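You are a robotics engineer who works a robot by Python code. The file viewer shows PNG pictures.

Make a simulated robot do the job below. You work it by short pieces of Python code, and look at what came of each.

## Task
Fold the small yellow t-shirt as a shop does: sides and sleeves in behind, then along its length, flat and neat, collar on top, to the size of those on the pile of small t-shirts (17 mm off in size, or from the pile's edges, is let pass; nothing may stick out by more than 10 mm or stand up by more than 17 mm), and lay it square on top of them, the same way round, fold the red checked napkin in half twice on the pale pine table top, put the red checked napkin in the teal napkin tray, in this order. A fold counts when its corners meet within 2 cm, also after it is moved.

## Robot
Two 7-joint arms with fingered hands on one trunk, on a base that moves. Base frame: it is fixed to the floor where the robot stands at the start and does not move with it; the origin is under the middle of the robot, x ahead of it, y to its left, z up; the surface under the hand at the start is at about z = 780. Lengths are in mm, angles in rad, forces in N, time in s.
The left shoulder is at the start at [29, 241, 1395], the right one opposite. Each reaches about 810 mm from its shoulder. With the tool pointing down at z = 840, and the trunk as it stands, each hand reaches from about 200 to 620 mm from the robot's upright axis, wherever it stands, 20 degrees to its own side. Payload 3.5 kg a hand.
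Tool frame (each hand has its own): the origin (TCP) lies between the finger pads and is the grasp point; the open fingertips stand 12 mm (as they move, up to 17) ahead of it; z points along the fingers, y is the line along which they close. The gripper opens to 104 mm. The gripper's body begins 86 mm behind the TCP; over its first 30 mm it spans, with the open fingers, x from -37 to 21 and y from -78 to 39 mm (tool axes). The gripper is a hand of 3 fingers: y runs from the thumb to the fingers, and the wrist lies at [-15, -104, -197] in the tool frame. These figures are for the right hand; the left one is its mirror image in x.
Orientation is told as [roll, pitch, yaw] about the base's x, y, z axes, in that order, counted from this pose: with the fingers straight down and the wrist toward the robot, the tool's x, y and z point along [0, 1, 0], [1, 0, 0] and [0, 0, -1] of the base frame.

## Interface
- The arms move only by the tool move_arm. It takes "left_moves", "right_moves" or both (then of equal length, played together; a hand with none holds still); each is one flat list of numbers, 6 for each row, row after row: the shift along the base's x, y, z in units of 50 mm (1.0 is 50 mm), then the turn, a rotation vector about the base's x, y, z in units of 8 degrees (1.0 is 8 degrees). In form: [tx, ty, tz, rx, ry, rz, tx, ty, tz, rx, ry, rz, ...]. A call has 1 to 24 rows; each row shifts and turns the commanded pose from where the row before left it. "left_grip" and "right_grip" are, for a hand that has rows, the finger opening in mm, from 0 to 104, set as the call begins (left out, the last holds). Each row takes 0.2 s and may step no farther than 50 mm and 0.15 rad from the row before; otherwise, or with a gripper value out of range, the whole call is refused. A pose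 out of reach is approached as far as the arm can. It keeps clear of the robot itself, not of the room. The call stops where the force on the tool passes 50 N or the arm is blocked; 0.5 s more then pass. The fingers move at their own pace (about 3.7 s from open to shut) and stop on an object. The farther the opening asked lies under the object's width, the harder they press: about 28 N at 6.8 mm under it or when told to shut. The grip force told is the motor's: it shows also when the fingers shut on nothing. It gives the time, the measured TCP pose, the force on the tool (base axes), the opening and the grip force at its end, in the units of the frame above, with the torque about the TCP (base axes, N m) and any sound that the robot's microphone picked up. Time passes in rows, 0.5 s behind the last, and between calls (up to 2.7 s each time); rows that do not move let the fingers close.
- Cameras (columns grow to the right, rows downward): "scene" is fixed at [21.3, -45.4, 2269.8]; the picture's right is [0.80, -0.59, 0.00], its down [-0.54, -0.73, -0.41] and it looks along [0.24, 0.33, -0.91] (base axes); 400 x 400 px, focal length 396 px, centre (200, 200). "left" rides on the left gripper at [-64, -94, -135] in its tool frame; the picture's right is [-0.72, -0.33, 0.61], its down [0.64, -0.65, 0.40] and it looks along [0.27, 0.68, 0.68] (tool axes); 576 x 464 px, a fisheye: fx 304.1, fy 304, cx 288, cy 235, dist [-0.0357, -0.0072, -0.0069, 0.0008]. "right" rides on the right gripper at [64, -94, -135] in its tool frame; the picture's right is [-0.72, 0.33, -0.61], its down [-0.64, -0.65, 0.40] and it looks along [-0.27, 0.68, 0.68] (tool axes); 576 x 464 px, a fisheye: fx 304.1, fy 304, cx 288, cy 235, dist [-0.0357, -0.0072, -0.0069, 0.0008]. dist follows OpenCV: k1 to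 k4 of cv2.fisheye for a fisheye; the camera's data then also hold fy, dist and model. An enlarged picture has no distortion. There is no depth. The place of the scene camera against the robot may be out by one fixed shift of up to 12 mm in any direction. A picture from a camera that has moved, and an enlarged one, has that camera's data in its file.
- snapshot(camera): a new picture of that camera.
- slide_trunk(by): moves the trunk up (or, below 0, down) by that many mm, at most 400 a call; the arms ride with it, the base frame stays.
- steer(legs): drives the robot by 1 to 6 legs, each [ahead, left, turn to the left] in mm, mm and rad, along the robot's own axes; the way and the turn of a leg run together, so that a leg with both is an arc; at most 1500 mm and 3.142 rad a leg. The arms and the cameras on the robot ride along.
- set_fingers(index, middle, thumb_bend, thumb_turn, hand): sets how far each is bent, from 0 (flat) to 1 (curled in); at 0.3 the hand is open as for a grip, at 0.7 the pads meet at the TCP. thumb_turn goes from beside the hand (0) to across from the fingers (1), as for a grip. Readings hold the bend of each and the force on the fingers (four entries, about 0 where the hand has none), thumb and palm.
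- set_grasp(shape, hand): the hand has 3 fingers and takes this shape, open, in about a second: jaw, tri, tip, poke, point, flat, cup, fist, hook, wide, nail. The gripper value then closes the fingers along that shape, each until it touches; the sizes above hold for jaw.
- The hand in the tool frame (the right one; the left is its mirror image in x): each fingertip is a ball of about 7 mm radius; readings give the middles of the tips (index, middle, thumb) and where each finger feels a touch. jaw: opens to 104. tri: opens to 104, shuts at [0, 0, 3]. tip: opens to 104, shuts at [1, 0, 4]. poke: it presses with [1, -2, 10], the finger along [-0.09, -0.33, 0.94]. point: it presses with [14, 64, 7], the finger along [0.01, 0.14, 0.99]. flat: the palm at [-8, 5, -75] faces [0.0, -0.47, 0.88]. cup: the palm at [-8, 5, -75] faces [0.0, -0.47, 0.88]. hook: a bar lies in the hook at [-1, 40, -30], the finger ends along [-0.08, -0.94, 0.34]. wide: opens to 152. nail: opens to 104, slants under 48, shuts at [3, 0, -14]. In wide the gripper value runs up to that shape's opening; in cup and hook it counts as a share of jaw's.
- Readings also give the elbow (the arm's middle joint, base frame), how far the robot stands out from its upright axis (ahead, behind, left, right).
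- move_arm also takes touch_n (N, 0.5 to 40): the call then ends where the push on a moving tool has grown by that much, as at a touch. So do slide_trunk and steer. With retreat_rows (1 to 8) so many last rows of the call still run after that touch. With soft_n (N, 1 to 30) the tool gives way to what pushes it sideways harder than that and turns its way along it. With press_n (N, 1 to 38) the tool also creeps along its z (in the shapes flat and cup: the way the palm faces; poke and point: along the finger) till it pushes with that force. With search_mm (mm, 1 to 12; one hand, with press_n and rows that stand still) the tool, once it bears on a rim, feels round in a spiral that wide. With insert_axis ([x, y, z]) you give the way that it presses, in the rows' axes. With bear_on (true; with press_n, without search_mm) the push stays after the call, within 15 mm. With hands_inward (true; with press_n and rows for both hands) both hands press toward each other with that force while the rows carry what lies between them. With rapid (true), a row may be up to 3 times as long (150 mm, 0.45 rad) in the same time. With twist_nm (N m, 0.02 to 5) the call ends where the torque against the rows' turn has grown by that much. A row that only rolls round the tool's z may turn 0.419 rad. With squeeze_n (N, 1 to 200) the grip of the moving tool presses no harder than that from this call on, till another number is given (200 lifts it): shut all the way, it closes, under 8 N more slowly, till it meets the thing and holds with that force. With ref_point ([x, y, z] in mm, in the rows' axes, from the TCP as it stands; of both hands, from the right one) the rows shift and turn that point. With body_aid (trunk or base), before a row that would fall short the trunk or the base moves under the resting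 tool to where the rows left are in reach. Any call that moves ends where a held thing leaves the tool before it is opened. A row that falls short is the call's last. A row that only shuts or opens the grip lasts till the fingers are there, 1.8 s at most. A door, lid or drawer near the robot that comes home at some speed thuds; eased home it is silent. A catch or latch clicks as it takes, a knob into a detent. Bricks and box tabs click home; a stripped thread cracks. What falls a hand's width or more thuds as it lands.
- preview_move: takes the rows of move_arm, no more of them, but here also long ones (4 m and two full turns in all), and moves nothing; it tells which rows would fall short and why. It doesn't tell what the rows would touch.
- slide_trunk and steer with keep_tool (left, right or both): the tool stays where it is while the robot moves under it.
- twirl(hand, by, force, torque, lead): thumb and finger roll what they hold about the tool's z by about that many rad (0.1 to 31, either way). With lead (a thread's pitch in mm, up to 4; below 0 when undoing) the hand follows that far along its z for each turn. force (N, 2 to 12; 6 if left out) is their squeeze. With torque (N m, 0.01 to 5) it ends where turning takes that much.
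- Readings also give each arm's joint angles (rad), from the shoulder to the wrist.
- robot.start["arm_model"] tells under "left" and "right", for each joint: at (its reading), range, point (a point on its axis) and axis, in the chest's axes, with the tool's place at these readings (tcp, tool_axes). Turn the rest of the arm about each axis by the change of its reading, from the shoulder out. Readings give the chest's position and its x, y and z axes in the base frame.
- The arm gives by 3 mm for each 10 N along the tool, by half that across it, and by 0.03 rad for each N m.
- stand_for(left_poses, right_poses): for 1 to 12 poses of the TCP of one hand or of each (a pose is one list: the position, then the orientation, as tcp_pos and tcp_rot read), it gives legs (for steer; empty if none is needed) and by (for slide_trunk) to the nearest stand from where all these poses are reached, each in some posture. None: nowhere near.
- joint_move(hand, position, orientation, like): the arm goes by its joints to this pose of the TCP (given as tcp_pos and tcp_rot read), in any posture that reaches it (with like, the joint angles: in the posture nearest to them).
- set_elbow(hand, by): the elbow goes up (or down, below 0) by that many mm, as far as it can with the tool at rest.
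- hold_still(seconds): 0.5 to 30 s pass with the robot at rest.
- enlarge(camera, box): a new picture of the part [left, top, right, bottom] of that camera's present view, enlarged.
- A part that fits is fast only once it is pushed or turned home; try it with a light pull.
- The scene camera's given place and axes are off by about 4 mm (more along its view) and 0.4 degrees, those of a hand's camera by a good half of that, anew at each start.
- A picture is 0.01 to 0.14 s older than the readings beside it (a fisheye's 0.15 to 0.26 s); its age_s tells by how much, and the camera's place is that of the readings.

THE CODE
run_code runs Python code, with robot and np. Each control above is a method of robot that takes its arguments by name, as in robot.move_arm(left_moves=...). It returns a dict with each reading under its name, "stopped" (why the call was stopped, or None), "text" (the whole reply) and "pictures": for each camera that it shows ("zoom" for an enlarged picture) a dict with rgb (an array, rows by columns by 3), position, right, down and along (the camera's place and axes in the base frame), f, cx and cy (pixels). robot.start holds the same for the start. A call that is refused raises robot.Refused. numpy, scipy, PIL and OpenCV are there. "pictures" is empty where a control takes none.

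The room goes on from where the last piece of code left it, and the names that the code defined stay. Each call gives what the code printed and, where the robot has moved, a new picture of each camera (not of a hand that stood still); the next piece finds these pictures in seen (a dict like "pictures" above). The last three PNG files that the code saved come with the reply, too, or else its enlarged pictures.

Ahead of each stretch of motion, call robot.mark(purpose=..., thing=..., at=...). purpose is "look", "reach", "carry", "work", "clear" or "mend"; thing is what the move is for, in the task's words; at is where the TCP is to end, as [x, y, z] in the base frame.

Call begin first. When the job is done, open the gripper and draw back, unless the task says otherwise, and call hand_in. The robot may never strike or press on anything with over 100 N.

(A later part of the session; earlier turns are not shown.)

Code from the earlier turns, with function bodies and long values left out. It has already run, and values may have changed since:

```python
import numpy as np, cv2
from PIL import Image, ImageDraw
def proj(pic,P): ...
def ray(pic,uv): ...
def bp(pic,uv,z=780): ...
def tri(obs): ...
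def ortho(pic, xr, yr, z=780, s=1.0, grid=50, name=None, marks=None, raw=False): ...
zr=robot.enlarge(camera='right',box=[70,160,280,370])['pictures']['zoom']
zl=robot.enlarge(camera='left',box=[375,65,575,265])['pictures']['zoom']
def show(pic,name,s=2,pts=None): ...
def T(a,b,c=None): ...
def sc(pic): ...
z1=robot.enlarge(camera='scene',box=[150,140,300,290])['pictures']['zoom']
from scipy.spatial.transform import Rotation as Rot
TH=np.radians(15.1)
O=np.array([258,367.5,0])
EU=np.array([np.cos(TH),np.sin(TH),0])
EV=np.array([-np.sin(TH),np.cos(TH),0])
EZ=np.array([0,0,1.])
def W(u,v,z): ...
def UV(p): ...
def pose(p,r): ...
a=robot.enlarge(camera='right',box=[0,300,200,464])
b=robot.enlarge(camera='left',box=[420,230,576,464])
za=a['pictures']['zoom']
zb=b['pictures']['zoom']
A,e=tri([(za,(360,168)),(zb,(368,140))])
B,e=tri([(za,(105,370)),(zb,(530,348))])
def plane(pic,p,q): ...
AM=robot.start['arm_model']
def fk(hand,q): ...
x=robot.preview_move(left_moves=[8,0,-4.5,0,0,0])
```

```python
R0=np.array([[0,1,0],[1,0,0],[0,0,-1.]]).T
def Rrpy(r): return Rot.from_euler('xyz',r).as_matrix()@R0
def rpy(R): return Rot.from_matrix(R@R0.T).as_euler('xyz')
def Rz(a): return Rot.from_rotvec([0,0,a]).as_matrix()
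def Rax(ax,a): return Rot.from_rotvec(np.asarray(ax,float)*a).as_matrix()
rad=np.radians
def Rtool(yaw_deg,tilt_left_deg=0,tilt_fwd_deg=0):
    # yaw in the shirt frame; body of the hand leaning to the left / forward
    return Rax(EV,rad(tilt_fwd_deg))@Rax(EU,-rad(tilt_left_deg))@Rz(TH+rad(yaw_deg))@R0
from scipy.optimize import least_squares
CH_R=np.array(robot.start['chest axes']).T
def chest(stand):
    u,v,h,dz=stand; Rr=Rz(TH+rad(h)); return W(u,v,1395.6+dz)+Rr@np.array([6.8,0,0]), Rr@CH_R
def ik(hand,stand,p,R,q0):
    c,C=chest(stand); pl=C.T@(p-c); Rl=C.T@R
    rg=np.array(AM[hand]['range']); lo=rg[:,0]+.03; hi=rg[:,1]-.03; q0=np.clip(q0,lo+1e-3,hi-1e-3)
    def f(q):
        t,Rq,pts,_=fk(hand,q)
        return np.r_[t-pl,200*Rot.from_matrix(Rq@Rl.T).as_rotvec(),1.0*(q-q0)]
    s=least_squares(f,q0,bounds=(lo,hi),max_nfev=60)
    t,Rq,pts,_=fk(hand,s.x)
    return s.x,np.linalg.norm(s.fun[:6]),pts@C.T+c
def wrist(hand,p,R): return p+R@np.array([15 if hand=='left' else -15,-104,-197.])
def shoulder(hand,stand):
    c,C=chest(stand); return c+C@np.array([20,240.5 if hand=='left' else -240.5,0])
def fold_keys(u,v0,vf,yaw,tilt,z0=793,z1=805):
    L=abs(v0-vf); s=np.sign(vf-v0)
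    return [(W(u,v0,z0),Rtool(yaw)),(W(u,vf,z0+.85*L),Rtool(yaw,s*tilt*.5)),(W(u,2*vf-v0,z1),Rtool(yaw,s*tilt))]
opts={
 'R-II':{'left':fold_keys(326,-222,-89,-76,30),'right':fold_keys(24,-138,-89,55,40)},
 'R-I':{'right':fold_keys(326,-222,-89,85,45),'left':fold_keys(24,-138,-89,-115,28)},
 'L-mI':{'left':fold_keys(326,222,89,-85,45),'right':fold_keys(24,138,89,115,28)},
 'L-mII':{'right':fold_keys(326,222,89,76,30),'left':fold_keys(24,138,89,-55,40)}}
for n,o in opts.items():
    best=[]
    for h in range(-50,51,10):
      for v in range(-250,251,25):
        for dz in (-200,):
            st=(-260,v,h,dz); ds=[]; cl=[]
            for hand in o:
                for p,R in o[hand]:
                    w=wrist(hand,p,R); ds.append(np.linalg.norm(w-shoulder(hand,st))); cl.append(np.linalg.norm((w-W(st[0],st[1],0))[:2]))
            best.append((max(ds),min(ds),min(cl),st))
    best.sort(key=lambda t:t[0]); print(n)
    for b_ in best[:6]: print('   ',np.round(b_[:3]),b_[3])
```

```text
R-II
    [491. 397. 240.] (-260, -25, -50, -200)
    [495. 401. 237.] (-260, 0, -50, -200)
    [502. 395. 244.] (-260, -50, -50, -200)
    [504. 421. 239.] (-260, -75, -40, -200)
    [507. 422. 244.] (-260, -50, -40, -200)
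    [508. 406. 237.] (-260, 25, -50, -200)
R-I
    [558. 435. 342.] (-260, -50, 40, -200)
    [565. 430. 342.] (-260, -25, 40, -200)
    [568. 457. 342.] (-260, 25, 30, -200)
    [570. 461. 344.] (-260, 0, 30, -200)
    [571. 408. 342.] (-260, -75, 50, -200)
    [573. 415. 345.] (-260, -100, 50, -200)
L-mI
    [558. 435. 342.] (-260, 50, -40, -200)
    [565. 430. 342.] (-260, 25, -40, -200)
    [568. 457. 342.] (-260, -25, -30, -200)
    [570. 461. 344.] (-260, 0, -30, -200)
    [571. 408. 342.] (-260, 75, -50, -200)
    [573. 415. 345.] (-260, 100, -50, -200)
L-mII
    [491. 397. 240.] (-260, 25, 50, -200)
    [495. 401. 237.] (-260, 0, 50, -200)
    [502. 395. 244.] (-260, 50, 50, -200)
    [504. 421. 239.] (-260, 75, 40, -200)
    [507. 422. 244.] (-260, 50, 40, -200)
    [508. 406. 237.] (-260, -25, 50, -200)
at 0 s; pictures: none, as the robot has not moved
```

```python
LAST=robot.start
def cur(hand): return np.array(LAST[hand+'_tcp_pos'],float),Rrpy(LAST[hand+'_tcp_rot'])
def cur_stand():
    x,y,h=LAST['robot x, y, heading']; u,v=UV([x,y]); return (u,v,np.degrees(h-TH),LAST['chest position'][2]-1395.6)
def remap(stand,p,R):
    c0,C0=chest(cur_stand()); c,C=chest(stand); M=C0@C.T
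    return c0+M@(p-c),M@R
def rows_from(p0,R0_,poses):
    out=[]
    for p,R in poses:
        out+=list((p-p0)/50)+list(Rot.from_matrix(R@R0_.T).as_rotvec()/rad(8)); p0,R0_=p,R
    return [float(x) for x in out]
def preview(paths,stand=None):
    kw={}
    for h,ps in paths.items():
        if stand is not None: ps=[remap(stand,*x) for x in ps]
        kw[h+'_moves']=rows_from(*cur(h),ps)
    t=robot.preview_move(**kw)['text']
    return '\n'.join(l for l in t.split('\n') if 'fingertips at' not in l)
def with_above(o,h=120): return {k:[(v[0][0]+h*EZ,v[0][1])]+v for k,v in o.items()}
for n,sts in [('R-II',[(-260,-80,-35,-150),(-260,-100,-25,-200),(-280,-80,-35,-200)]),('L-mI',[(-260,25,-35,-200),(-260,0,-30,-230)]),('L-mII',[(-260,80,35,-200)])]:
    for st in sts:
        print(n,st); print(preview(with_above(opts[n]),st))
        for h in opts[n]:
            q=np.array(LAST[h+'_joint angles'])
            for p,R in opts[n][h]:
                q,e,pts=ik(h,st,p,R,q); print('   ',h,q.round(2),round(e,1),UV(pts[3]).round(0),pts[3][2].round(0))
```

```text
R-II (-260, -80, -35, -150)
right hand would fall short: row 4 (row 4: the arm would meet the robot's body; short by 26.0 mm and 0.157 rad; no clear posture reaches the last pose from here; it does with the base -71.0 mm ahead and 71.0 to the left; it does with the tool turned by [0.384, 0.349, -0.052] rad about the base axes; with body_aid the robot looks for a place from which the rows are in reach)
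    left [ 0.62  0.24 -0.23  1.02  0.76 -1.08 -0.76] 0.0 [91. 49.] 1016.0
    left [ 0.3   0.5   0.18  1.56  1.16 -1.34 -0.82] 0.0 [ 65. 168.] 1000.0
    left [ 0.2   0.52  0.53  0.95  1.52 -1.45 -1.58] 0.0 [ 48. 195.] 998.0
    right [ 1.53 -0.19 -2.45  1.63  0.27 -0.24  1.41] 0.0 [ -95. -399.] 1203.0
    right [ 1.5  -0.37 -2.17  1.62  0.98 -0.82  0.71] 0.0 [ -80. -339.] 1203.0
    right [ 0.49 -0.37 -1.57  1.36  0.09 -1.55 -0.09] 25.4 [-199. -250.] 1003.0
R-II (-260, -100, -25, -200)
right hand would fall short: row 1, 2, 3, 4 (row 1: the arm would meet the robot's body; short by 38.0 mm and 0.593 rad; no clear posture reaches the last pose from here; it does with the base -71.0 mm ahead and 71.0 to the left; it does with the tool turned by [0.227, 0.14, -0.035] rad about the base axes; with body_aid the robot looks for a place from which the rows are in reach)
    left [ 0.77  0.1  -0.27  0.95  0.71 -1.19 -0.8 ] 0.0 [79. 33.] 993.0
    left [ 0.56  0.38  0.06  1.47  1.08 -1.5  -0.81] 0.0 [ 65. 139.] 969.0
    left [ 0.42  0.47  0.4   0.97  1.4  -1.54 -1.47] 0.0 [ 42. 187.] 962.0
    right [ 1.6  -0.   -2.32  1.89  0.42 -0.45  1.31] 0.0 [ -55. -438.] 1177.0
    right [ 1.79 -0.37 -2.19  1.79  1.08 -0.77  1.  ] 0.0 [ -37. -325.] 1231.0
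    right [ 0.7  -0.37 -1.57  1.46  0.3  -1.72  0.13] 21.3 [-127. -277.] 983.0
R-II (-280, -80, -35, -200)
right hand would fall short: row 4 (row 4: joint 2 at its end (1 is at the shoulder); short by 26.0 mm and 0.157 rad; no clear posture reaches the last pose from here; it does with the base -71.0 mm ahead and 71.0 to the left; it does with the tool turned by [0.244, 0.035, 0.105] rad about the base axes; with body_aid the robot looks for a place from which the rows are in reach)
    left [ 0.69  0.27 -0.22  1.07  0.76 -1.19 -0.72] 0.0 [89. 47.] 983.0
    left [ 0.42  0.52  0.19  1.55  1.15 -1.46 -0.76] 0.0 [ 72. 156.] 967.0
    left [ 0.24  0.54  0.57  1.06  1.47 -1.52 -1.43] 0.0 [ 40. 195.] 955.0
    right [ 1.71 -0.23 -2.43  1.68  0.34 -0.17  1.48] 0.0 [-109. -388.] 1206.0
    right [ 1.65 -0.37 -2.09  1.64  1.15 -0.81  0.62] 0.0 [ -97. -340.] 1194.0
    right [ 0.66 -0.37 -1.57  1.47  0.26 -1.61 -0.03] 35.5 [-186. -273.] 977.0
L-mI (-260, 25, -35, -200)
right hand would fall short: row 1, 2, 3, 4 (row 1: the arm would meet the robot's body; short by 172.0 mm and 1.728 rad; another posture of the arm reaches the last pose; with body_aid the robot looks for a place from which the rows are in reach)
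    left [ 0.07  0.78  0.33  1.32  1.33 -1.46 -1.29] 0.0 [ 55. 366.] 989.0
    left [ 0.61  0.66 -0.12  1.59  0.88 -1.88 -0.7 ] 0.0 [132. 266.] 1009.0
    left [ 0.99  0.17 -0.58  0.72  0.43 -1.64 -0.67] 0.0 [134.  87.] 1044.0
    right [ 0.87 -0.37 -1.57  1.16  1.43 -1.15 -1.19] 29.8 [-132. -192.] 1015.0
    right [ 0.89 -0.28 -1.4   1.17  1.62 -1.27 -1.4 ] 0.0 [-134. -222.] 1015.0
    right [ 0.77 -0.14 -1.27  1.07  1.78 -1.34 -1.77] 0.0 [-168. -249.] 984.0
L-mI (-260, 0, -30, -230)
right hand would fall short: row 1, 2, 3, 4 (row 1: the arm would meet the robot's body; short by 172.0 mm and 1.606 rad; another posture of the arm reaches the last pose; with body_aid the robot looks for a place from which the rows are in reach)
    left [ 0.22  0.84  0.18  1.28  1.38 -1.5  -1.28] 0.1 [ 54. 360.] 977.0
    left [ 0.75  0.66 -0.24  1.53  0.94 -1.9  -0.71] 0.0 [131. 259.] 1002.0
    left [ 1.06  0.16 -0.68  0.75  0.51 -1.68 -0.68] 0.0 [132.  86.] 1029.0
    right [ 0.96 -0.37 -1.57  1.21  1.47 -1.12 -1.06] 27.1 [-101. -212.] 1003.0
    right [ 0.96 -0.24 -1.41  1.28  1.64 -1.2  -1.24] 0.0 [-106. -252.] 998.0
    right [ 0.8  -0.06 -1.29  1.26  1.79 -1.23 -1.61] 0.0 [-148. -289.] 957.0
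L-mII (-260, 80, 35, -200)
left hand would fall short: row 1, 2, 3, 4 (row 1: joint 4 at its end (1 is at the shoulder); short by 338.0 mm and 1.134 rad; no clear posture reaches the last pose from here; it does with the base -141.0 mm ahead and -141.0 to the left and the trunk moved by 150.0; with body_aid the robot looks for a place from which the rows are in reach)
    right [ 1.03  0.67 -1.28  1.19  1.38 -0.71 -0.32] 0.0 [ 173. -112.] 1065.0
    right [ 0.84  1.25 -1.04  1.65  1.9  -0.62 -0.67] 0.0 [ 139. -274.] 1124.0
    right [ 0.02  1.08 -0.27  1.18  2.53 -0.94 -1.66] 0.0 [  72. -300.] 1045.0
    left [ 0.28 -0.05 -0.88  1.77  0.54 -1.43 -0.58] 0.0 [-279.  314.] 909.0
    left [ 0.38 -0.28 -1.16  1.72  0.18 -1.71 -0.37] 0.0 [-225.  264.] 934.0
    left [ 0.59 -0.37 -1.57  1.5   0.2  -1.67 -0.04] 29.1 [-178.  264.] 967.0
at 0 s; pictures: scene
```

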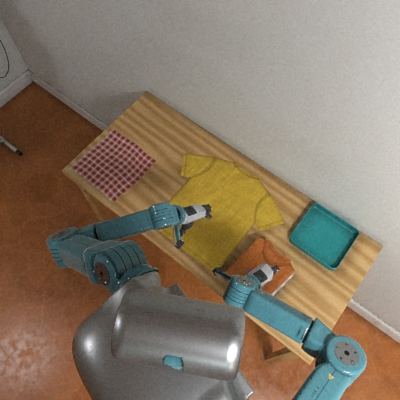

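```python
import time
Q0={'left':np.array([0.4,0.5,-0.5,1.5,0.5,-1.2,-0.3]),'right':np.array([0.4,0.5,-0.5,1.5,0.5,-1.2,-0.3])}
def bodyxy(st,p):
    d=UV(p)-np.array(st[:2]); h=rad(st[2]); return np.array([d[0]*np.cos(h)+d[1]*np.sin(h),-d[0]*np.sin(h)+d[1]*np.cos(h)])
def margin(o,st):
    m=[]
    for hand in o:
        s=1 if hand=='left' else -1
        for p,R in o[hand]:
            w=wrist(hand,p,R); b_=bodyxy(st,w)
            m.append(565-np.linalg.norm(w-shoulder(hand,st)))
            m.append(np.linalg.norm(b_)-240)
            m.append(s*b_[1]+ (b_[0]-130)*0.55)   # little crossing close to the chest
    return min(m)
def search(o,dzs=(-150,-200,-250),us=(-260,-290,-320),n=6):
    best=[(margin(o,(u,v,h,dz)),(u,v,h,dz)) for h in range(-50,51,10) for v in range(-250,251,25) for dz in dzs for u in us]
    best.sort(key=lambda t:-t[0]); return [(round(a),b) for a,b in best[:n]]
def mk(side,far,fy,ft,ny,nt):
    s=-1 if side=='R' else 1; near='left' if far=='right' else 'right'
    return {far:fold_keys(326,s*222,s*89,fy,ft),near:fold_keys(24,s*138,s*89,ny,nt)}
for name,o in [('R-II',mk('R','left',-76,30,65,30)),('R-II b',mk('R','left',-76,25,90,30)),('R-I',mk('R','right',85,35,-100,25)),('R-I b',mk('R','right',65,30,-90,25))]:
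    print(name,search(o,dzs=(-220,)))
```

```text
R-II [(-12, (-260, 75, -40, -220)), (-13, (-260, 125, -50, -220)), (-14, (-260, 150, -50, -220)), (-16, (-260, 25, -30, -220)), (-20, (-260, 100, -40, -220)), (-25, (-290, 125, -50, -220))]
R-II b [(-14, (-260, 25, -30, -220)), (-14, (-260, 150, -50, -220)), (-18, (-260, 75, -40, -220)), (-20, (-260, 100, -40, -220)), (-25, (-290, 75, -40, -220)), (-26, (-260, -25, -20, -220))]
R-I [(-24, (-260, -150, 40, -220)), (-30, (-260, -200, 50, -220)), (-31, (-260, -25, 20, -220)), (-33, (-260, -100, 30, -220)), (-35, (-260, -225, 50, -220)), (-37, (-260, -75, 30, -220))]
R-I b [(0, (-260, -225, 50, -220)), (-3, (-260, -100, 30, -220)), (-5, (-260, -175, 40, -220)), (-7, (-260, -50, 20, -220)), (-8, (-260, -150, 40, -220)), (-12, (-260, -125, 30, -220))]
at 0 s; pictures: none, as the robot has not moved
```

```python
for name,o,sts in [('R-II',mk('R','left',-76,30,65,30),[(-260,25,-30,-220),(-260,-25,-20,-220),(-260,-25,-30,-220),(-260,-50,-20,-220)]),
                   ('R-I b',mk('R','right',70,35,-90,25),[(-260,-100,30,-220),(-260,-50,20,-220),(-260,-50,30,-220),(-260,0,20,-220)]),
                   ('L-mI',mk('L','left',-70,35,90,25),[(-260,100,-30,-220),(-260,50,-20,-220),(-260,50,-30,-220),(-260,25,-30,-220)]),
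                   ('L-mII',mk('L','right',76,30,-65,30),[(-260,-25,30,-220),(-260,25,20,-220),(-260,50,20,-220)])]:
    for st in sts:
        print(name,st,round(margin(o,st))); print('   ',preview(with_above(o),st)[:420])
```

```text
R-II (-260, 25, -30, -220) -16
    every row is in reach
R-II (-260, -25, -20, -220) -26
    left hand would fall short: row 2 (row 2: the arm is stretched; short by 20.0 mm and 0.0 rad; another posture of the arm reaches the last pose; with body_aid the robot looks for a place from which the rows are in reach)
R-II (-260, -25, -30, -220) -73
    every row is in reach
R-II (-260, -50, -20, -220) -51
    every row is in reach
R-I b (-260, -100, 30, -220) -14
    left hand would fall short: row 1 (row 1: joint 4 at its end (1 is at the shoulder); short by 417.0 mm and 1.641 rad; the last pose is in reach with the trunk moved by -50.0 mm; with body_aid the robot looks for a place from which the rows are in reach)
R-I b (-260, -50, 20, -220) -24
    left hand would fall short: row 1, 2, 3 (row 1: joint 4 at its end (1 is at the shoulder); short by 429.0 mm and 1.553 rad; the last pose is in reach with the trunk moved by 150.0 mm; with body_aid the robot looks for a place from which the rows are in reach)
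right hand would fall short: row 4 (row 4: the arm is stretched; short by 6.0 mm and 0.017 rad; the last pose is in reach with the trunk moved by -50.0 mm; with
R-I b (-260, -50, 30, -220) -60
    left hand would fall short: row 1, 2, 3 (row 1: joint 4 at its end (1 is at the shoulder); short by 481.0 mm and 1.745 rad; the last pose is in reach with the trunk moved by -50.0 mm; with body_aid the robot looks for a place from which the rows are in reach)
R-I b (-260, 0, 20, -220) -58
    left hand would fall short: row 1, 2, 3, 4 (row 1: joint 4 at its end (1 is at the shoulder); short by 481.0 mm and 1.588 rad; the last pose is in reach with the trunk moved by -300.0 mm; with body_aid the robot looks for a place from which the rows are in reach)
L-mI (-260, 100, -30, -220) -14
    right hand would fall short: row 1, 2, 3, 4 (row 1: the arm would meet the robot's body; short by 99.0 mm and 1.187 rad; another posture of the arm reaches the last pose; with body_aid the robot looks for a place from which the rows are in reach)
L-mI (-260, 50, -20, -220) -24
    left hand would fall short: row 4 (row 4: the arm is stretched; short by 6.0 mm and 0.0 rad; the last pose is in reach with the trunk moved by -50.0 mm; with body_aid the robot looks for a place from which the rows are in reach)
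right hand would fall short: row 1, 2, 3, 4 (row 1: the arm would meet the robot's body; short by 85.0 mm and 0.96 rad; another posture of the arm reaches the last pose; with body_aid the rob
L-mI (-260, 50, -30, -220) -60
    right hand would fall short: row 1, 2, 3, 4 (row 1: the arm would meet the robot's body; short by 131.0 mm and 1.257 rad; another posture of the arm reaches the last pose; with body_aid the robot looks for a place from which the rows are in reach)
L-mI (-260, 25, -30, -220) -89
    right hand would fall short: row 1, 2, 3, 4 (row 1: the arm would meet the robot's body; short by 145.0 mm and 1.257 rad; another posture of the arm reaches the last pose; with body_aid the robot looks for a place from which the rows are in reach)
L-mII (-260, -25, 30, -220) -16
    every row is in reach
L-mII (-260, 25, 20, -220) -26
    right hand would fall short: row 2 (row 2: the arm is stretched; short by 19.0 mm and 0.0 rad; another posture of the arm reaches the last pose; with body_aid the robot looks for a place from which the rows are in reach)
L-mII (-260, 50, 20, -220) -51
    every row is in reach
at 0 s; pictures: scene
```

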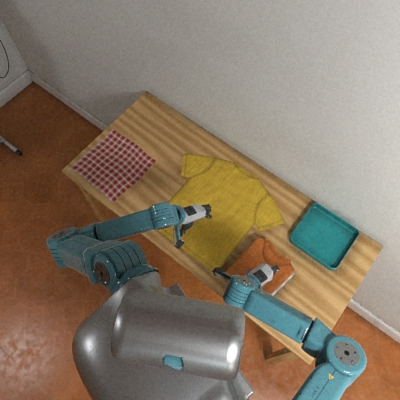

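```python
from scipy.spatial.transform import Slerp
def keep(r):
    global LAST
    if 'left_tcp_pos' in r and 'right_tcp_pos' in r and 'chest position' in r: LAST=r
    else:
        L=dict(LAST); L.update({k:v for k,v in r.items() if k!='pictures'}); LAST=L
    return r
def brief(r=None):
    r=LAST
    print('t',r['clock'],'stopped:',r.get('stopped'),'stand',np.round(cur_stand(),1))
    for h in ('left','right'):
        p,R=cur(h); print(' ',h,'uv',UV(p).round(1),'z',p[2],'rot',np.round(np.degrees(r[h+'_tcp_rot']),1),'F',r[h+'_contact_force'],'w',r[h+'_gripper_width'],'gf',r[h+'_grip_force'],'elbow',UV(r[h+'_elbow']).round(0),r[h+'_elbow'][2],'q',np.round(r[h+'_joint angles'],2))
def drive_to(u,v,h,**kw):
    x,y,hh=LAST['robot x, y, heading']; th=(TH+rad(h)-hh+np.pi)%(2*np.pi)-np.pi
    d=Rz(-hh)@(W(u,v,0)-np.array([x,y,0])); k=1 if abs(th)<1e-4 else (th/2)/np.sin(th/2)
    d=Rz(-th/2)@d*k
    return keep(robot.steer(legs=[[float(d[0]),float(d[1]),float(th)]],**kw))
def interp(p0,R0_,p1,R1,n,ease=True,bump=None):
    S_=Slerp([0,1],Rot.from_matrix([R0_,R1])); out=[]
    for i in range(1,n+1):
        t=i/n
        if ease: t=0.5*t+0.5*(0.5-0.5*np.cos(np.pi*t))
        p=p0+(p1-p0)*t
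        if bump is not None: p=p+np.asarray(bump)*np.sin(np.pi*t)
        out.append((p,S_(t).as_matrix()))
    return out
def nrows(targets,mm=34,ang=0.105):
    n=1
    for h,(p,R) in targets.items():
        p0,R0_=cur(h); n=max(n,int(np.ceil(np.linalg.norm(p-p0)/mm)),int(np.ceil(Rot.from_matrix(R@R0_.T).magnitude()/ang)))
    return n
def play(paths,grips=None,start=None,**kw):
    n=len(next(iter(paths.values()))); st={h:(start[h] if start and h in start else cur(h)) for h in paths}
    k=int(np.ceil(n/24)); cuts=np.linspace(0,n,k+1).round().astype(int)
    for a_,b_ in zip(cuts[:-1],cuts[1:]):
        args=dict(kw)
        for h,ps in paths.items():
            args[h+'_moves']=rows_from(*st[h],ps[a_:b_]); st[h]=ps[b_-1]
            if grips and h in grips and a_==0: args[h+'_grip']=grips[h]
        r=keep(robot.move_arm(**args))
        if r['stopped']: print('STOPPED',r['stopped']); break
    return r
def lin(targets,n=None,**kw):
    n=n or nrows(targets); return {h:interp(*cur(h),p,R,n,**kw) for h,(p,R) in targets.items()}
def tips(h):
    p,R=cur(h); return np.array([p+R@np.array(t) for t in LAST[h+'_fingertips']])
robot.mark(purpose='reach',thing='small yellow t-shirt',at=[float(x) for x in W(326,-222,793)])
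r=drive_to(-262,-15,-30); print(r['text']); brief()
tg={'left':(W(326,-222,1075),Rtool(-76)),'right':(W(24,-138,1075),Rtool(60))}
P=lin(tg); print(len(P['left'])); print(preview(P))
```

```text
clock: 2.5
left_tcp_pos: [387.6, 524.9, 1023.2]
left_tcp_rot: [0.002, 0.0, -0.262]
left_contact_force: [0.3, 0.6, -0.3]
left_moment: [-0.08, 0.0, -0.05]
left_gripper_width: 103.6
left_grip_force: 0.0
left_shape: jaw
left_bend: [0.3, 0.3, 0.3, 0.97]
left_finger forces: [0.0, 0.1, 0.0, 0.1, 0.0, 0.0]
left_fingertips: [[-6.2, 58.3, 2.3], [10.8, 59.7, 4.2], [0.4, -58.8, 2.4]]
left_joint angles: [-0.524, 0.723, 0.187, 2.382, 0.464, -1.162, 0.433]
left_elbow: [60.0, 723.0, 1190.0]
right_tcp_pos: [352.0, 253.2, 1051.0]
right_tcp_rot: [-0.002, 0.0, -0.262]
right_contact_force: [0.5, 0.0, -0.9]
right_moment: [-0.02, 0.04, -0.03]
right_gripper_width: 103.6
right_grip_force: 0.1
right_shape: jaw
right_bend: [0.3, 0.3, 0.3, 0.97]
right_finger forces: [0.0, 0.1, 0.0, 0.0, 0.0, 0.0]
right_fingertips: [[6.1, 58.2, 2.4], [-10.6, 59.4, 3.9], [-0.2, -58.6, 2.0]]
right_joint angles: [1.271, 0.003, -1.815, 1.89, 0.585, -1.698, 1.946]
right_elbow: [253.0, -10.0, 1292.0]
trunk travel left (down, up): [-490.0, 264.0]
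robot x, y, heading: [7.3, 278.1, -0.262]
stands out: [420.0, 240.0, 520.0, 300.0]
chest position: [15.0, 274.6, 1395.6]
chest axes: [[0.9656, -0.2588, -0.0257], [0.2589, 0.9659, 0.0005], [0.0246, -0.0071, 0.9997]]
t 2.5 stopped: None stand [-265.3  -21.   -30.1    0. ]
  left uv [166.1 118.2] z 1023.2 rot [  0.1   0.  -15. ] F [0.3, 0.6, -0.3] w 103.6 gf 0.0 elbow [-99. 395.] 1190.0 q [-0.52  0.72  0.19  2.38  0.46 -1.16  0.43]
  right uv [  61.  -134.8] z 1051.0 rot [ -0.1   0.  -15. ] F [0.5, 0.0, -0.9] w 103.6 gf 0.1 elbow [-103. -363.] 1292.0 q [ 1.27  0.   -1.82  1.89  0.58 -1.7   1.95]
15
every row is in reach
at 2 s; pictures: scene, right, left
```

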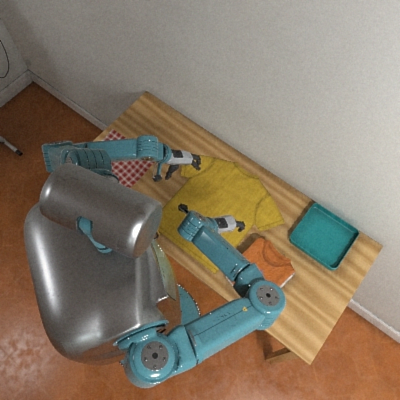

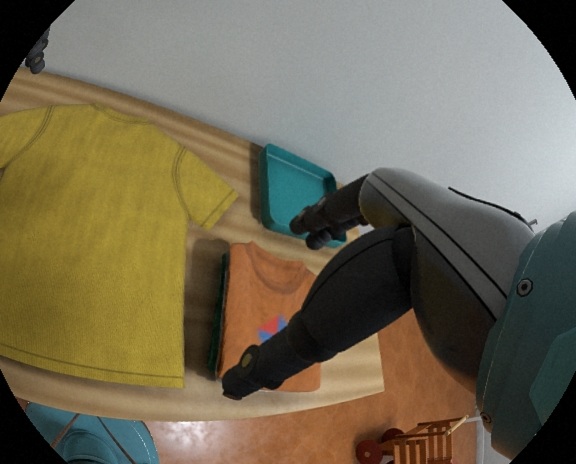

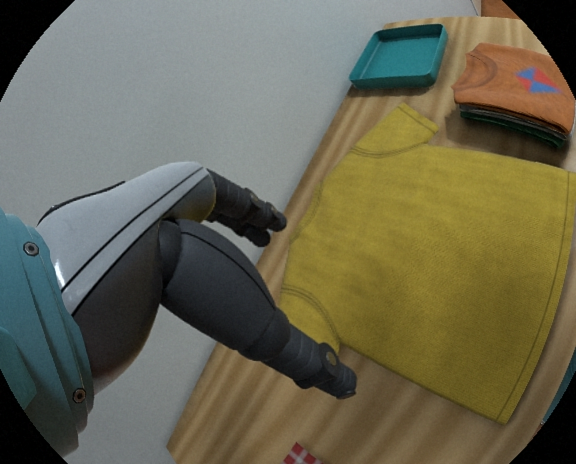

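```python
def omap(pic,ur,vr,z=783,s=2.0,grid=20,name=None,marks=None,lines=None,frame=None,raw=False):
    o,eu,ev=frame or (O,EU,EV)
    H=int((ur[1]-ur[0])*s); Wd=int((vr[1]-vr[0])*s)
    U=ur[1]-(np.arange(H)+.5)/s; V=vr[1]-(np.arange(Wd)+.5)/s
    P=o+U[:,None,None]*eu+V[None,:,None]*ev+z*EZ
    uv=proj(pic,P).astype(np.float32)-0.5
    im=cv2.remap(np.ascontiguousarray(pic['rgb']),uv[...,0],uv[...,1],cv2.INTER_CUBIC)
    if raw: return im
    I=Image.fromarray(im); D=ImageDraw.Draw(I,'RGBA')
    if grid:
        for x in range(int(np.ceil(ur[0]/grid))*grid,int(ur[1])+1,grid):
            r=(ur[1]-x)*s; D.line([(0,r),(Wd,r)],fill=(255,255,255,50)); D.text((2,r-11),str(x),fill=(255,255,255,255))
        for y in range(int(np.ceil(vr[0]/grid))*grid,int(vr[1])+1,grid):
            c=(vr[1]-y)*s; D.line([(c,0),(c,H)],fill=(255,255,255,50)); D.text((c+2,2),str(y),fill=(255,255,255,255))
    for m in (marks if marks is not None else []):
        c=(vr[1]-m[1])*s; r=(ur[1]-m[0])*s; D.ellipse([c-3,r-3,c+3,r+3],outline=(0,0,255,255))
    for l in (lines or []):
        D.line([((vr[1]-m[1])*s,(ur[1]-m[0])*s) for m in l],fill=(0,0,255,200))
    if name: I.save(name)
    return I
P1=dict(seen)
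omap(seen['right'],(-70,480),(-320,280),s=1.7,name='a.png')
omap(seen['left'],(-70,480),(-320,280),s=1.7,name='b.png')
```

```text
at 2 s; pictures: a.png, b.png
```

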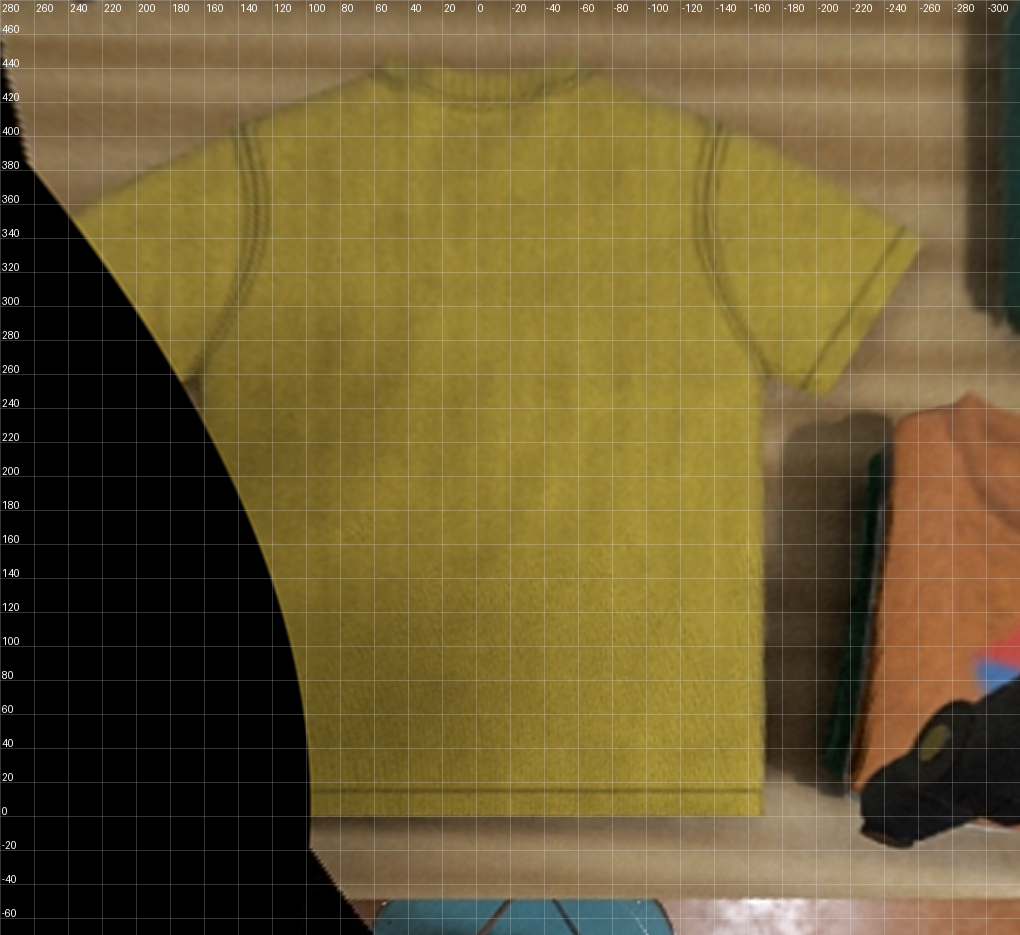

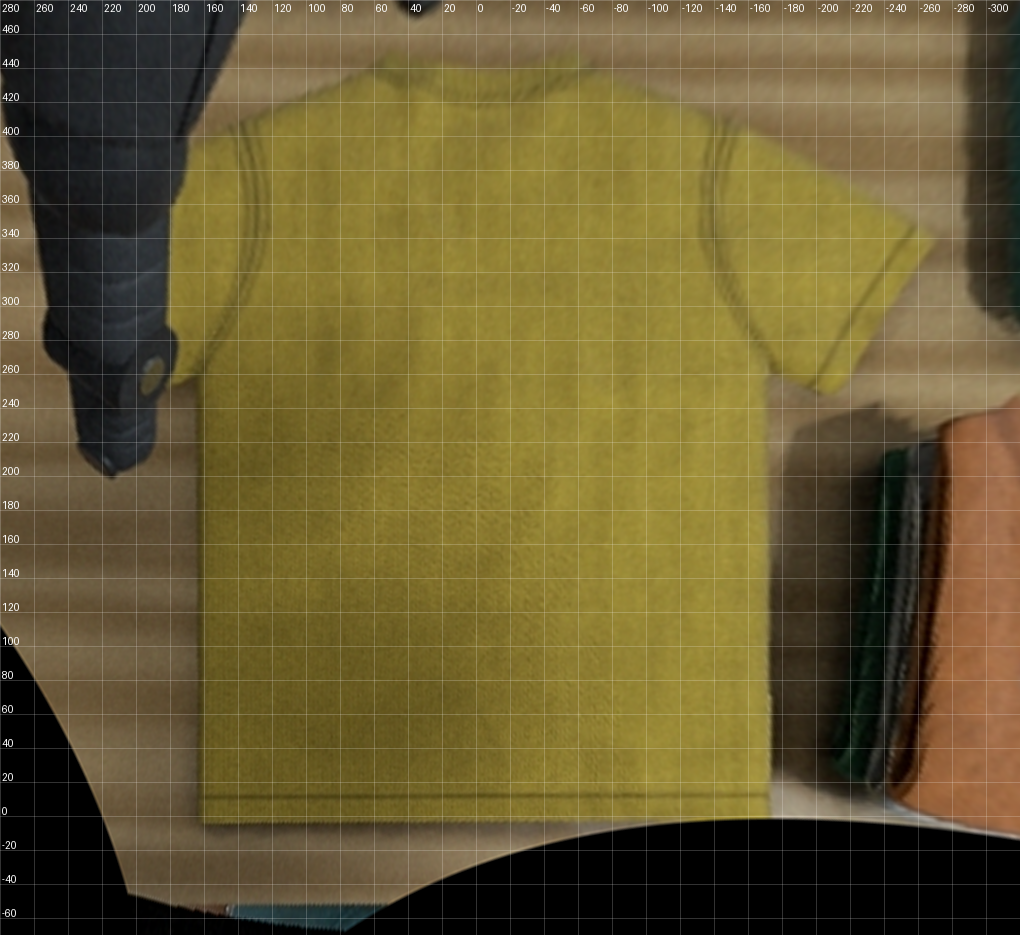

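```python
tg={'left':(W(326,-224,1062),Rtool(-76)),'right':(W(24,-141,1062),Rtool(58))}
r=play(lin(tg),grips={'left':38,'right':38}); brief()
print(LAST['left_fingertips'],LAST['right_fingertips'])
if not r['stopped']:
    r=keep(robot.slide_trunk(by=-220)); brief(); print(r['stands out'],r['chest position'],r['chest axes'])
```

```text
t 6.0 stopped: None stand [-265.3  -20.8  -30.1    2.5]
  left uv [ 325.5 -223.2] z 1061.5 rot [ -0.2   0.  -60.9] F [-0.3, 0.7, -0.6] w 38.8 gf 0.1 elbow [121.  82.] 1239.0 q [ 0.96  0.2  -0.58  0.95  0.88 -1.16 -0.51]
  right uv [  24.3 -141. ] z 1061.3 rot [ 0.   0.1 73. ] F [0.8, -0.2, -0.4] w 39.1 gf 0.1 elbow [-125. -428.] 1433.0 q [ 1.78  0.21 -2.26  1.96  1.09 -0.29  0.53]
[[-5.6, 25.9, 3.4], [10.6, 25.7, 3.2], [0.1, -27.1, 2.3]] [[6.0, 24.9, 4.5], [-11.0, 25.8, 3.7], [-0.2, -27.1, 3.0]]
t 9.3 stopped: None stand [-265.3  -20.8  -30.1 -219.8]
  left uv [ 326.2 -223.3] z 842.4 rot [ -0.1  -0.1 -60.8] F [-0.4, 0.4, -0.1] w 38.8 gf 0.2 elbow [142.  92.] 976.0 q [ 0.92  0.25 -0.5   1.3   0.78 -1.29 -0.39]
  right uv [  23.9 -140.5] z 842.9 rot [ 0.   0.2 72.9] F [0.1, 0.1, -0.2] w 39.1 gf 0.0 elbow [-128. -487.] 1098.0 q [ 1.49  0.41 -1.83  2.13  0.99 -0.78  0.35]
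[670.0, 240.0, 370.0, 400.0] [59.3, 263.6, 1175.8] [[0.9546, -0.2559, -0.1527], [0.2589, 0.9659, 0.0], [0.1475, -0.0395, 0.9883]]
at 9 s; pictures: scene, right, left
```

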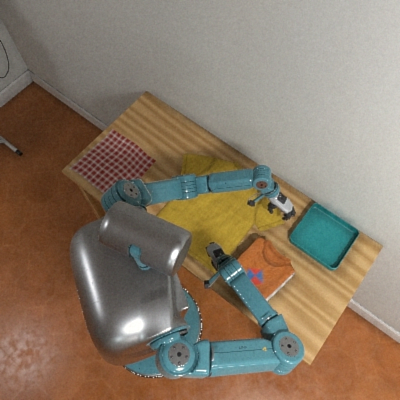

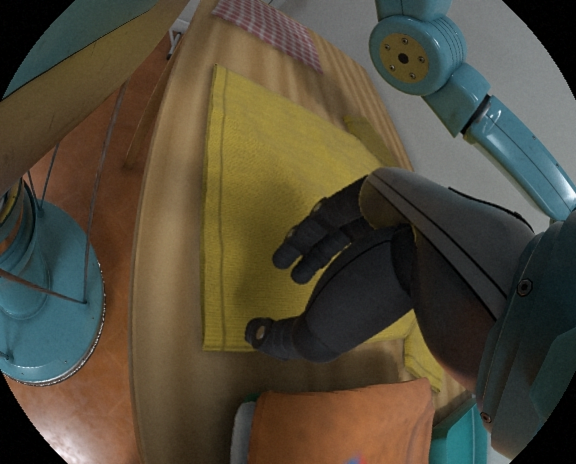

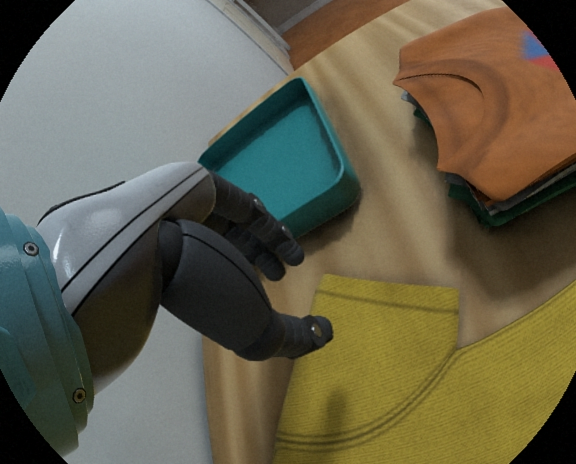

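```python
omap(seen['right'],(-50,120),(-230,-60),s=5,grid=10,name='a.png',marks=[UV(t) for t in tips('right')])
omap(seen['left'],(220,420),(-310,-120),s=4.5,grid=10,name='b.png',marks=[UV(t) for t in tips('left')])
print([UV(t).round(1) for t in tips('right')],[UV(t).round(1) for t in tips('left')])
```

```text
[array([  32.1, -116.2]), array([  47. , -124.5]), array([   9.6, -163.5])] [array([ 327.1, -249.8]), array([ 342.7, -245.6]), array([ 319.7, -197. ])]
at 9 s; pictures: a.png, b.png
```

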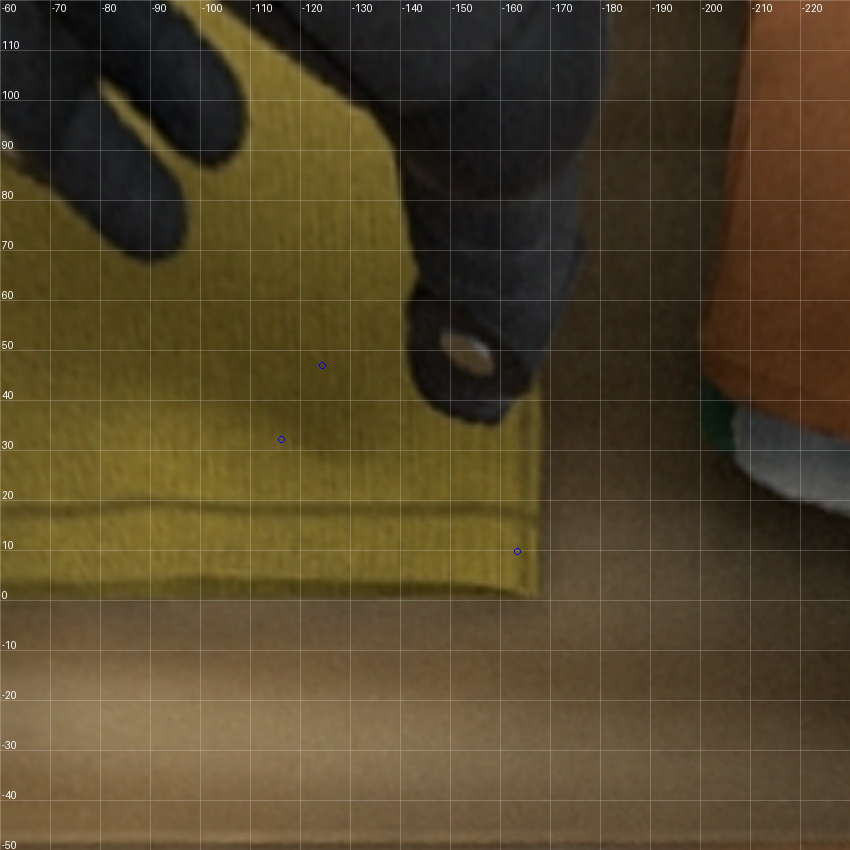

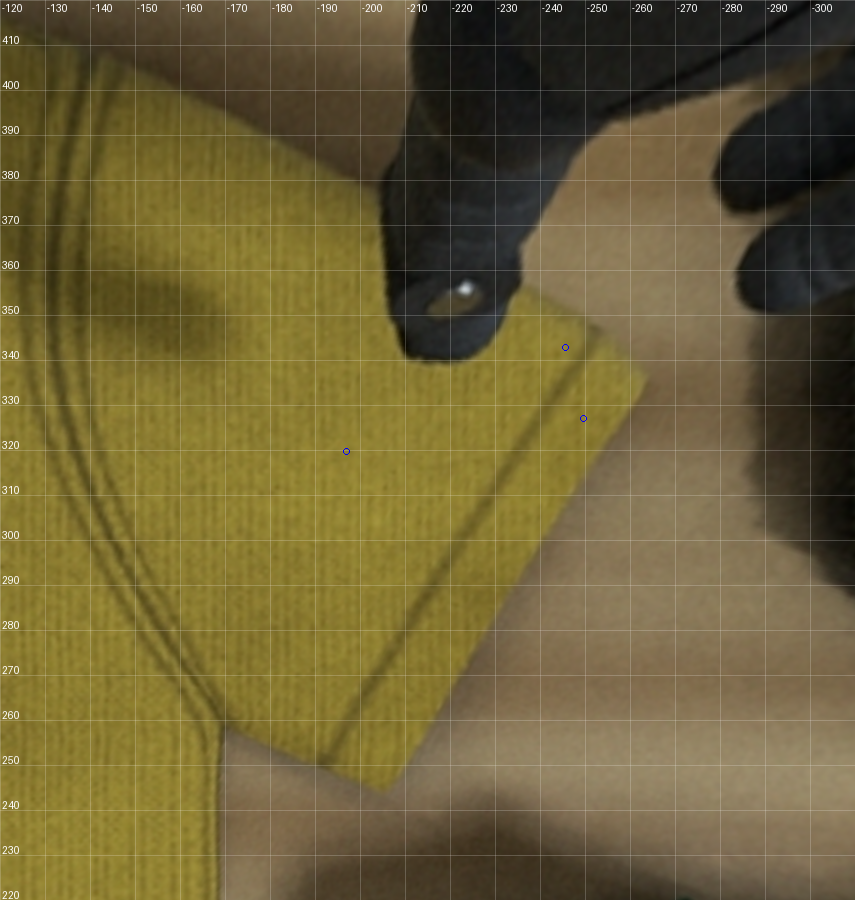

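```python
tg={'left':(W(327,-224,801),Rtool(-76)),'right':(W(23,-142,801),Rtool(58))}
r=play(lin(tg,n=4),grips={'right':34}); brief()
r=keep(robot.move_arm(left_moves=[0]*6*5,right_moves=[0]*6*5,press_n=6)); brief()
print(r['text'])
print([UV(t).round(1) for t in tips('right')],[UV(t).round(1) for t in tips('left')],tips('right')[:,2],tips('left')[:,2])
```

```text
t 10.6 stopped: None stand [-265.3  -20.8  -30.1 -219.8]
  left uv [ 326.2 -223.9] z 800.8 rot [ -0.2   0.  -60.8] F [0.6, 0.8, 0.1] w 38.8 gf 0.2 elbow [133.  90.] 967.0 q [ 0.87  0.23 -0.51  1.21  0.78 -1.19 -0.45]
  right uv [  23.  -142.4] z 799.7 rot [-0.1 -0.2 73.5] F [0.1, 0.2, -0.3] w 32.2 gf 0.0 elbow [-135. -483.] 1072.0 q [ 1.4   0.4  -1.87  2.05  0.91 -0.71  0.3 ]
t 12.1 stopped: None stand [-265.3  -20.7  -30.1 -219.7]
  left uv [ 326.5 -224.1] z 793.1 rot [ -0.2  -0.2 -60.8] F [-0.3, 1.1, 5.6] w 39.4 gf 0.1 elbow [131.  90.] 965.0 q [ 0.87  0.23 -0.51  1.18  0.78 -1.16 -0.47]
  right uv [  23.3 -141.3] z 792.8 rot [-0.2 -0.4 73.5] F [0.9, -0.4, 6.6] w 35.3 gf 0.1 elbow [-137. -481.] 1067.0 q [ 1.38  0.4  -1.88  2.03  0.89 -0.7   0.3 ]
clock: 12.1
left_tcp_pos: [631.6, 236.2, 793.1]
left_tcp_rot: [-0.003, -0.003, -1.061]
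left_contact_force: [-0.3, 1.1, 5.6]
left_mean force: [0.11, 0.57, 2.4]
left_moment: [-0.01, 0.01, -0.01]
left_gripper_width: 39.4
left_grip_force: 0.1
left_shape: jaw
left_bend: [0.56, 0.56, 0.55, 1.0]
left_finger forces: [0.1, 0.1, 0.0, 0.1, 0.0, 0.0]
left_fingertips: [[-5.6, 25.9, 3.4], [10.6, 25.7, 3.2], [0.1, -27.1, 2.3]]
left_joint angles: [0.869, 0.229, -0.508, 1.185, 0.778, -1.161, -0.466]
left_elbow: [361.0, 488.0, 965.0]
right_tcp_pos: [317.3, 237.1, 792.8]
right_tcp_rot: [-0.004, -0.007, 1.283]
right_contact_force: [0.9, -0.4, 6.6]
right_mean force: [0.72, -0.43, 3.1]
right_moment: [0.05, 0.09, 0.04]
right_gripper_width: 35.3
right_grip_force: 0.1
right_shape: jaw
right_bend: [0.57, 0.58, 0.56, 1.0]
right_finger forces: [0.0, 0.0, 0.1, 0.0, 0.0, 0.1]
right_fingertips: [[6.1, 24.8, 4.6], [-10.3, 23.7, 4.2], [0.4, -25.0, 3.6]]
right_joint angles: [1.379, 0.401, -1.88, 2.03, 0.892, -0.703, 0.295]
right_elbow: [251.0, -133.0, 1067.0]
left joints allow a turn about the tool's z of: [0.698, -2.094]
right joints allow a turn about the tool's z of: [0.873, -3.316]
trunk travel left (down, up): [-270.0, 484.0]
robot x, y, heading: [7.3, 278.4, -0.262]
stands out: [670.0, 240.0, 370.0, 400.0]
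chest position: [58.7, 263.7, 1175.9]
chest axes: [[0.9547, -0.2558, -0.1521], [0.2588, 0.9659, 0.0001], [0.1469, -0.0394, 0.9884]]
[array([  31.1, -117. ]), array([  44.5, -126.5]), array([   9.9, -162.4])] [array([ 327.4, -250.6]), array([ 343. , -246.4]), array([ 320. , -197.8])] [788.34934874 788.80723402 789.02351847] [789.79453038 789.94532888 790.71842082]
at 12 s; pictures: scene, right, left
```

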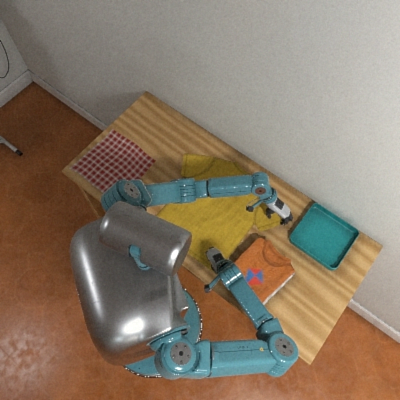

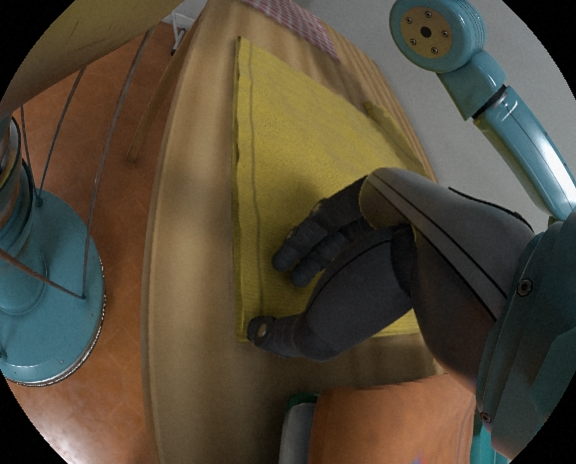

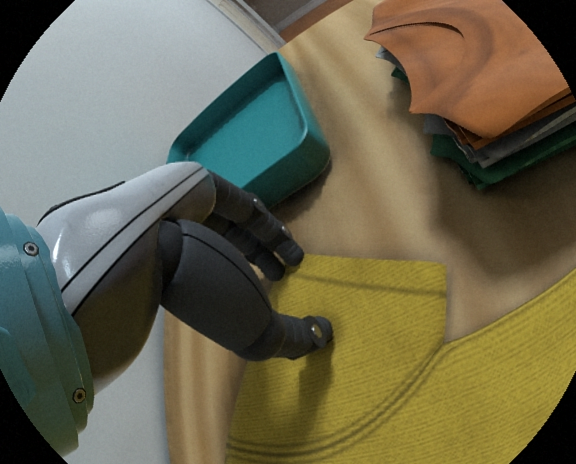

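```python
def pinch(inner,press=6,frac=1.0,extra=3):
    # inner: hand -> +1 if the fingers stay put, -1 if the thumb stays put, 0 if both come in
    kw={}; n=int(np.ceil(max(LAST[h+'_gripper_width'] for h in inner)/5.6))+extra
    for h,s in inner.items():
        p,R=cur(h); d=R[:,1].copy(); d[2]=0; d/=np.linalg.norm(d)
        tot=frac*(LAST[h+'_gripper_width']-4)/2; rows=[]
        for i in range(n):
            st=min(2.8*frac,tot); tot-=st; rows+=list(s*d*st/50)+[0,0,0]
        kw[h+'_moves']=[float(x) for x in rows]; kw[h+'_grip']=0
    return keep(robot.move_arm(press_n=press,**kw))
r=pinch({'left':-1,'right':1}); brief(); print(r['left_finger forces'],r['right_finger forces'],r['left_fingertips'],r['right_fingertips'])
e1=robot.enlarge(camera='left',box=[220,200,400,380]); e2=robot.enlarge(camera='right',box=[190,200,370,380])
```

```text
t 14.8 stopped: None stand [-265.3  -20.8  -30.1 -219.8]
  left uv [ 322.  -208.3] z 793.3 rot [ -0.1  -0.3 -60.8] F [-0.1, -0.4, 5.8] w 0.0 gf 28.4 elbow [128. 106.] 958.0 q [ 0.83  0.27 -0.5   1.27  0.79 -1.18 -0.45]
  right uv [  31.2 -127.4] z 793.8 rot [-0.2 -0.4 73.5] F [-0.4, 0.5, 5.1] w 0.0 gf 28.6 elbow [-126. -470.] 1063.0 q [ 1.37  0.35 -1.86  2.    0.89 -0.72  0.31]
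[0.1, 0.0, 0.1, 0.0, 0.0, 0.0] [0.1, 0.1, 0.0, 0.0, 0.0, 0.0] [[-6.2, 3.0, 4.4], [12.5, 1.1, 4.5], [0.3, -8.7, 3.0]] [[5.5, -1.4, 3.7], [-11.9, 2.0, 5.0], [-2.4, 0.2, 1.6]]
at 15 s; pictures: scene, right, left, 051_zoom.png, 052_zoom.png
```

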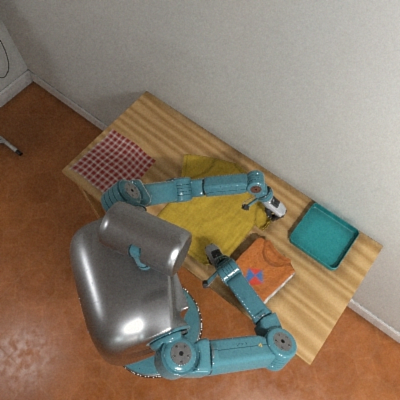

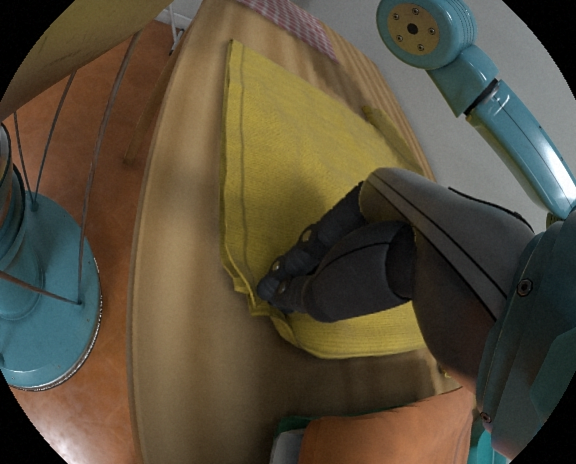

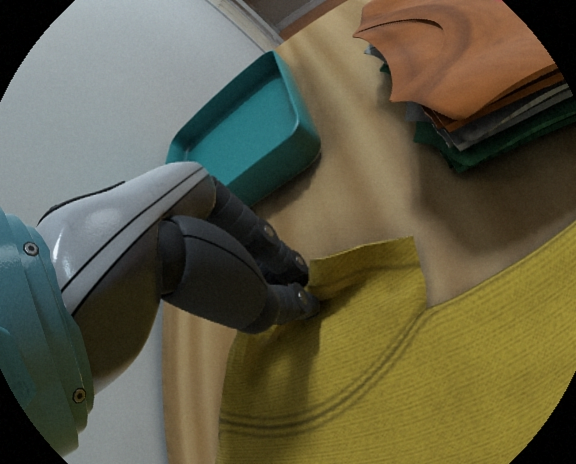

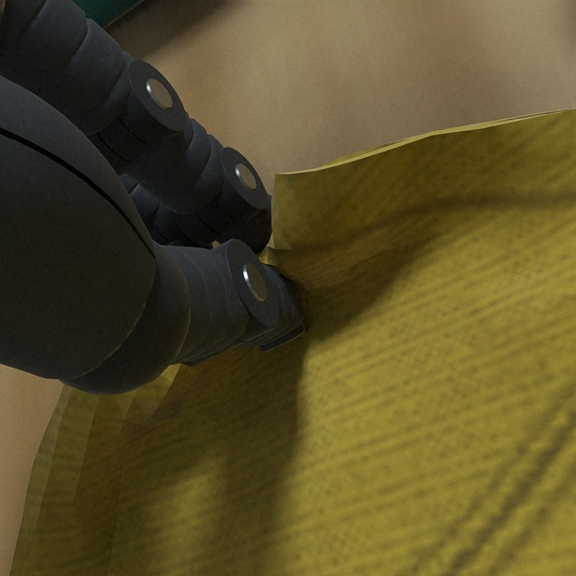

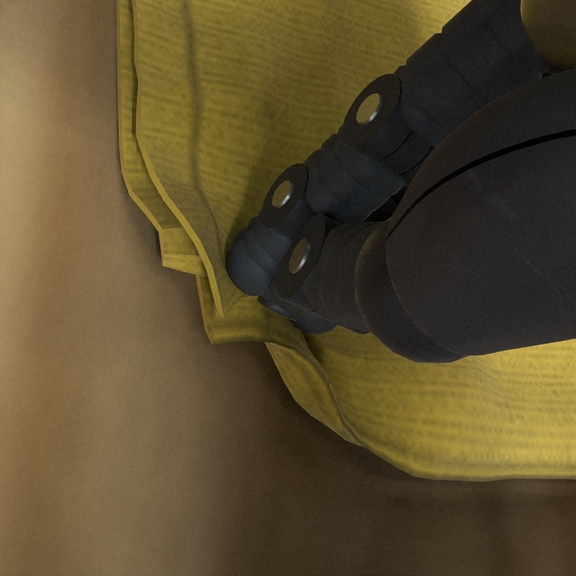

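```python
def arc(hand_start,L,s,tilt,th0,th1,n,dz1=14,hf=0.85,du=0,extra=0):
    p0,R0_=hand_start; out=[]
    for i in range(1,n+1):
        th=rad(th0+(th1-th0)*i/n); f=th/np.pi
        p=p0+EV*s*(L*(1-np.cos(th))+extra*f)+EZ*(hf*L*np.sin(th)+dz1*min(1,2*f))+EU*du*f
        out.append((p,Rax(EU,-s*rad(tilt)*f)@R0_))
    return out
G={h:cur(h) for h in ('left','right')}
full={'left':arc(G['left'],113,1,30,0,180,18,dz1=14),'right':arc(G['right'],34,1,35,0,180,18,dz1=14)}
print(preview(full))
robot.mark(purpose='work',thing='small yellow t-shirt',at=[float(x) for x in full['left'][-1][0]])
r=play({h:full[h][:8] for h in full}); brief()
e1=robot.enlarge(camera='scene',box=[170,160,310,300]); e2=robot.enlarge(camera='right',box=[190,200,370,380])
```

```text
right hand would fall short: row 9, 10, 11, 12, 13, 14, 15, 16, 17, 18 (row 9: the arm would meet the robot's body; short by 6.0 mm and 0.035 rad; the last pose is in reach with the trunk moved by 50.0 mm; with body_aid the robot looks for a place from which the rows are in reach)
t 16.9 stopped: None stand [-265.3  -20.8  -30.1 -219.9]
  left uv [ 321.8 -114.4] z 897.3 rot [ -3.2 -12.9 -60.7] F [-0.4, 0.2, -1.3] w 0.0 gf 27.3 elbow [121. 207.] 955.0 q [ 0.64  0.55 -0.21  1.72  1.11 -1.3  -0.45]
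  right uv [  31.2 -103. ] z 830.4 rot [-8.1 12.3 72.2] F [-0.2, 0.1, -1.2] w 0.0 gf 3.4 elbow [ -71. -416.] 1092.0 q [ 1.48  0.1  -1.82  2.03  0.9  -1.11  0.49]
at 17 s; pictures: scene, right, left, 056_zoom.png, 057_zoom.png
```

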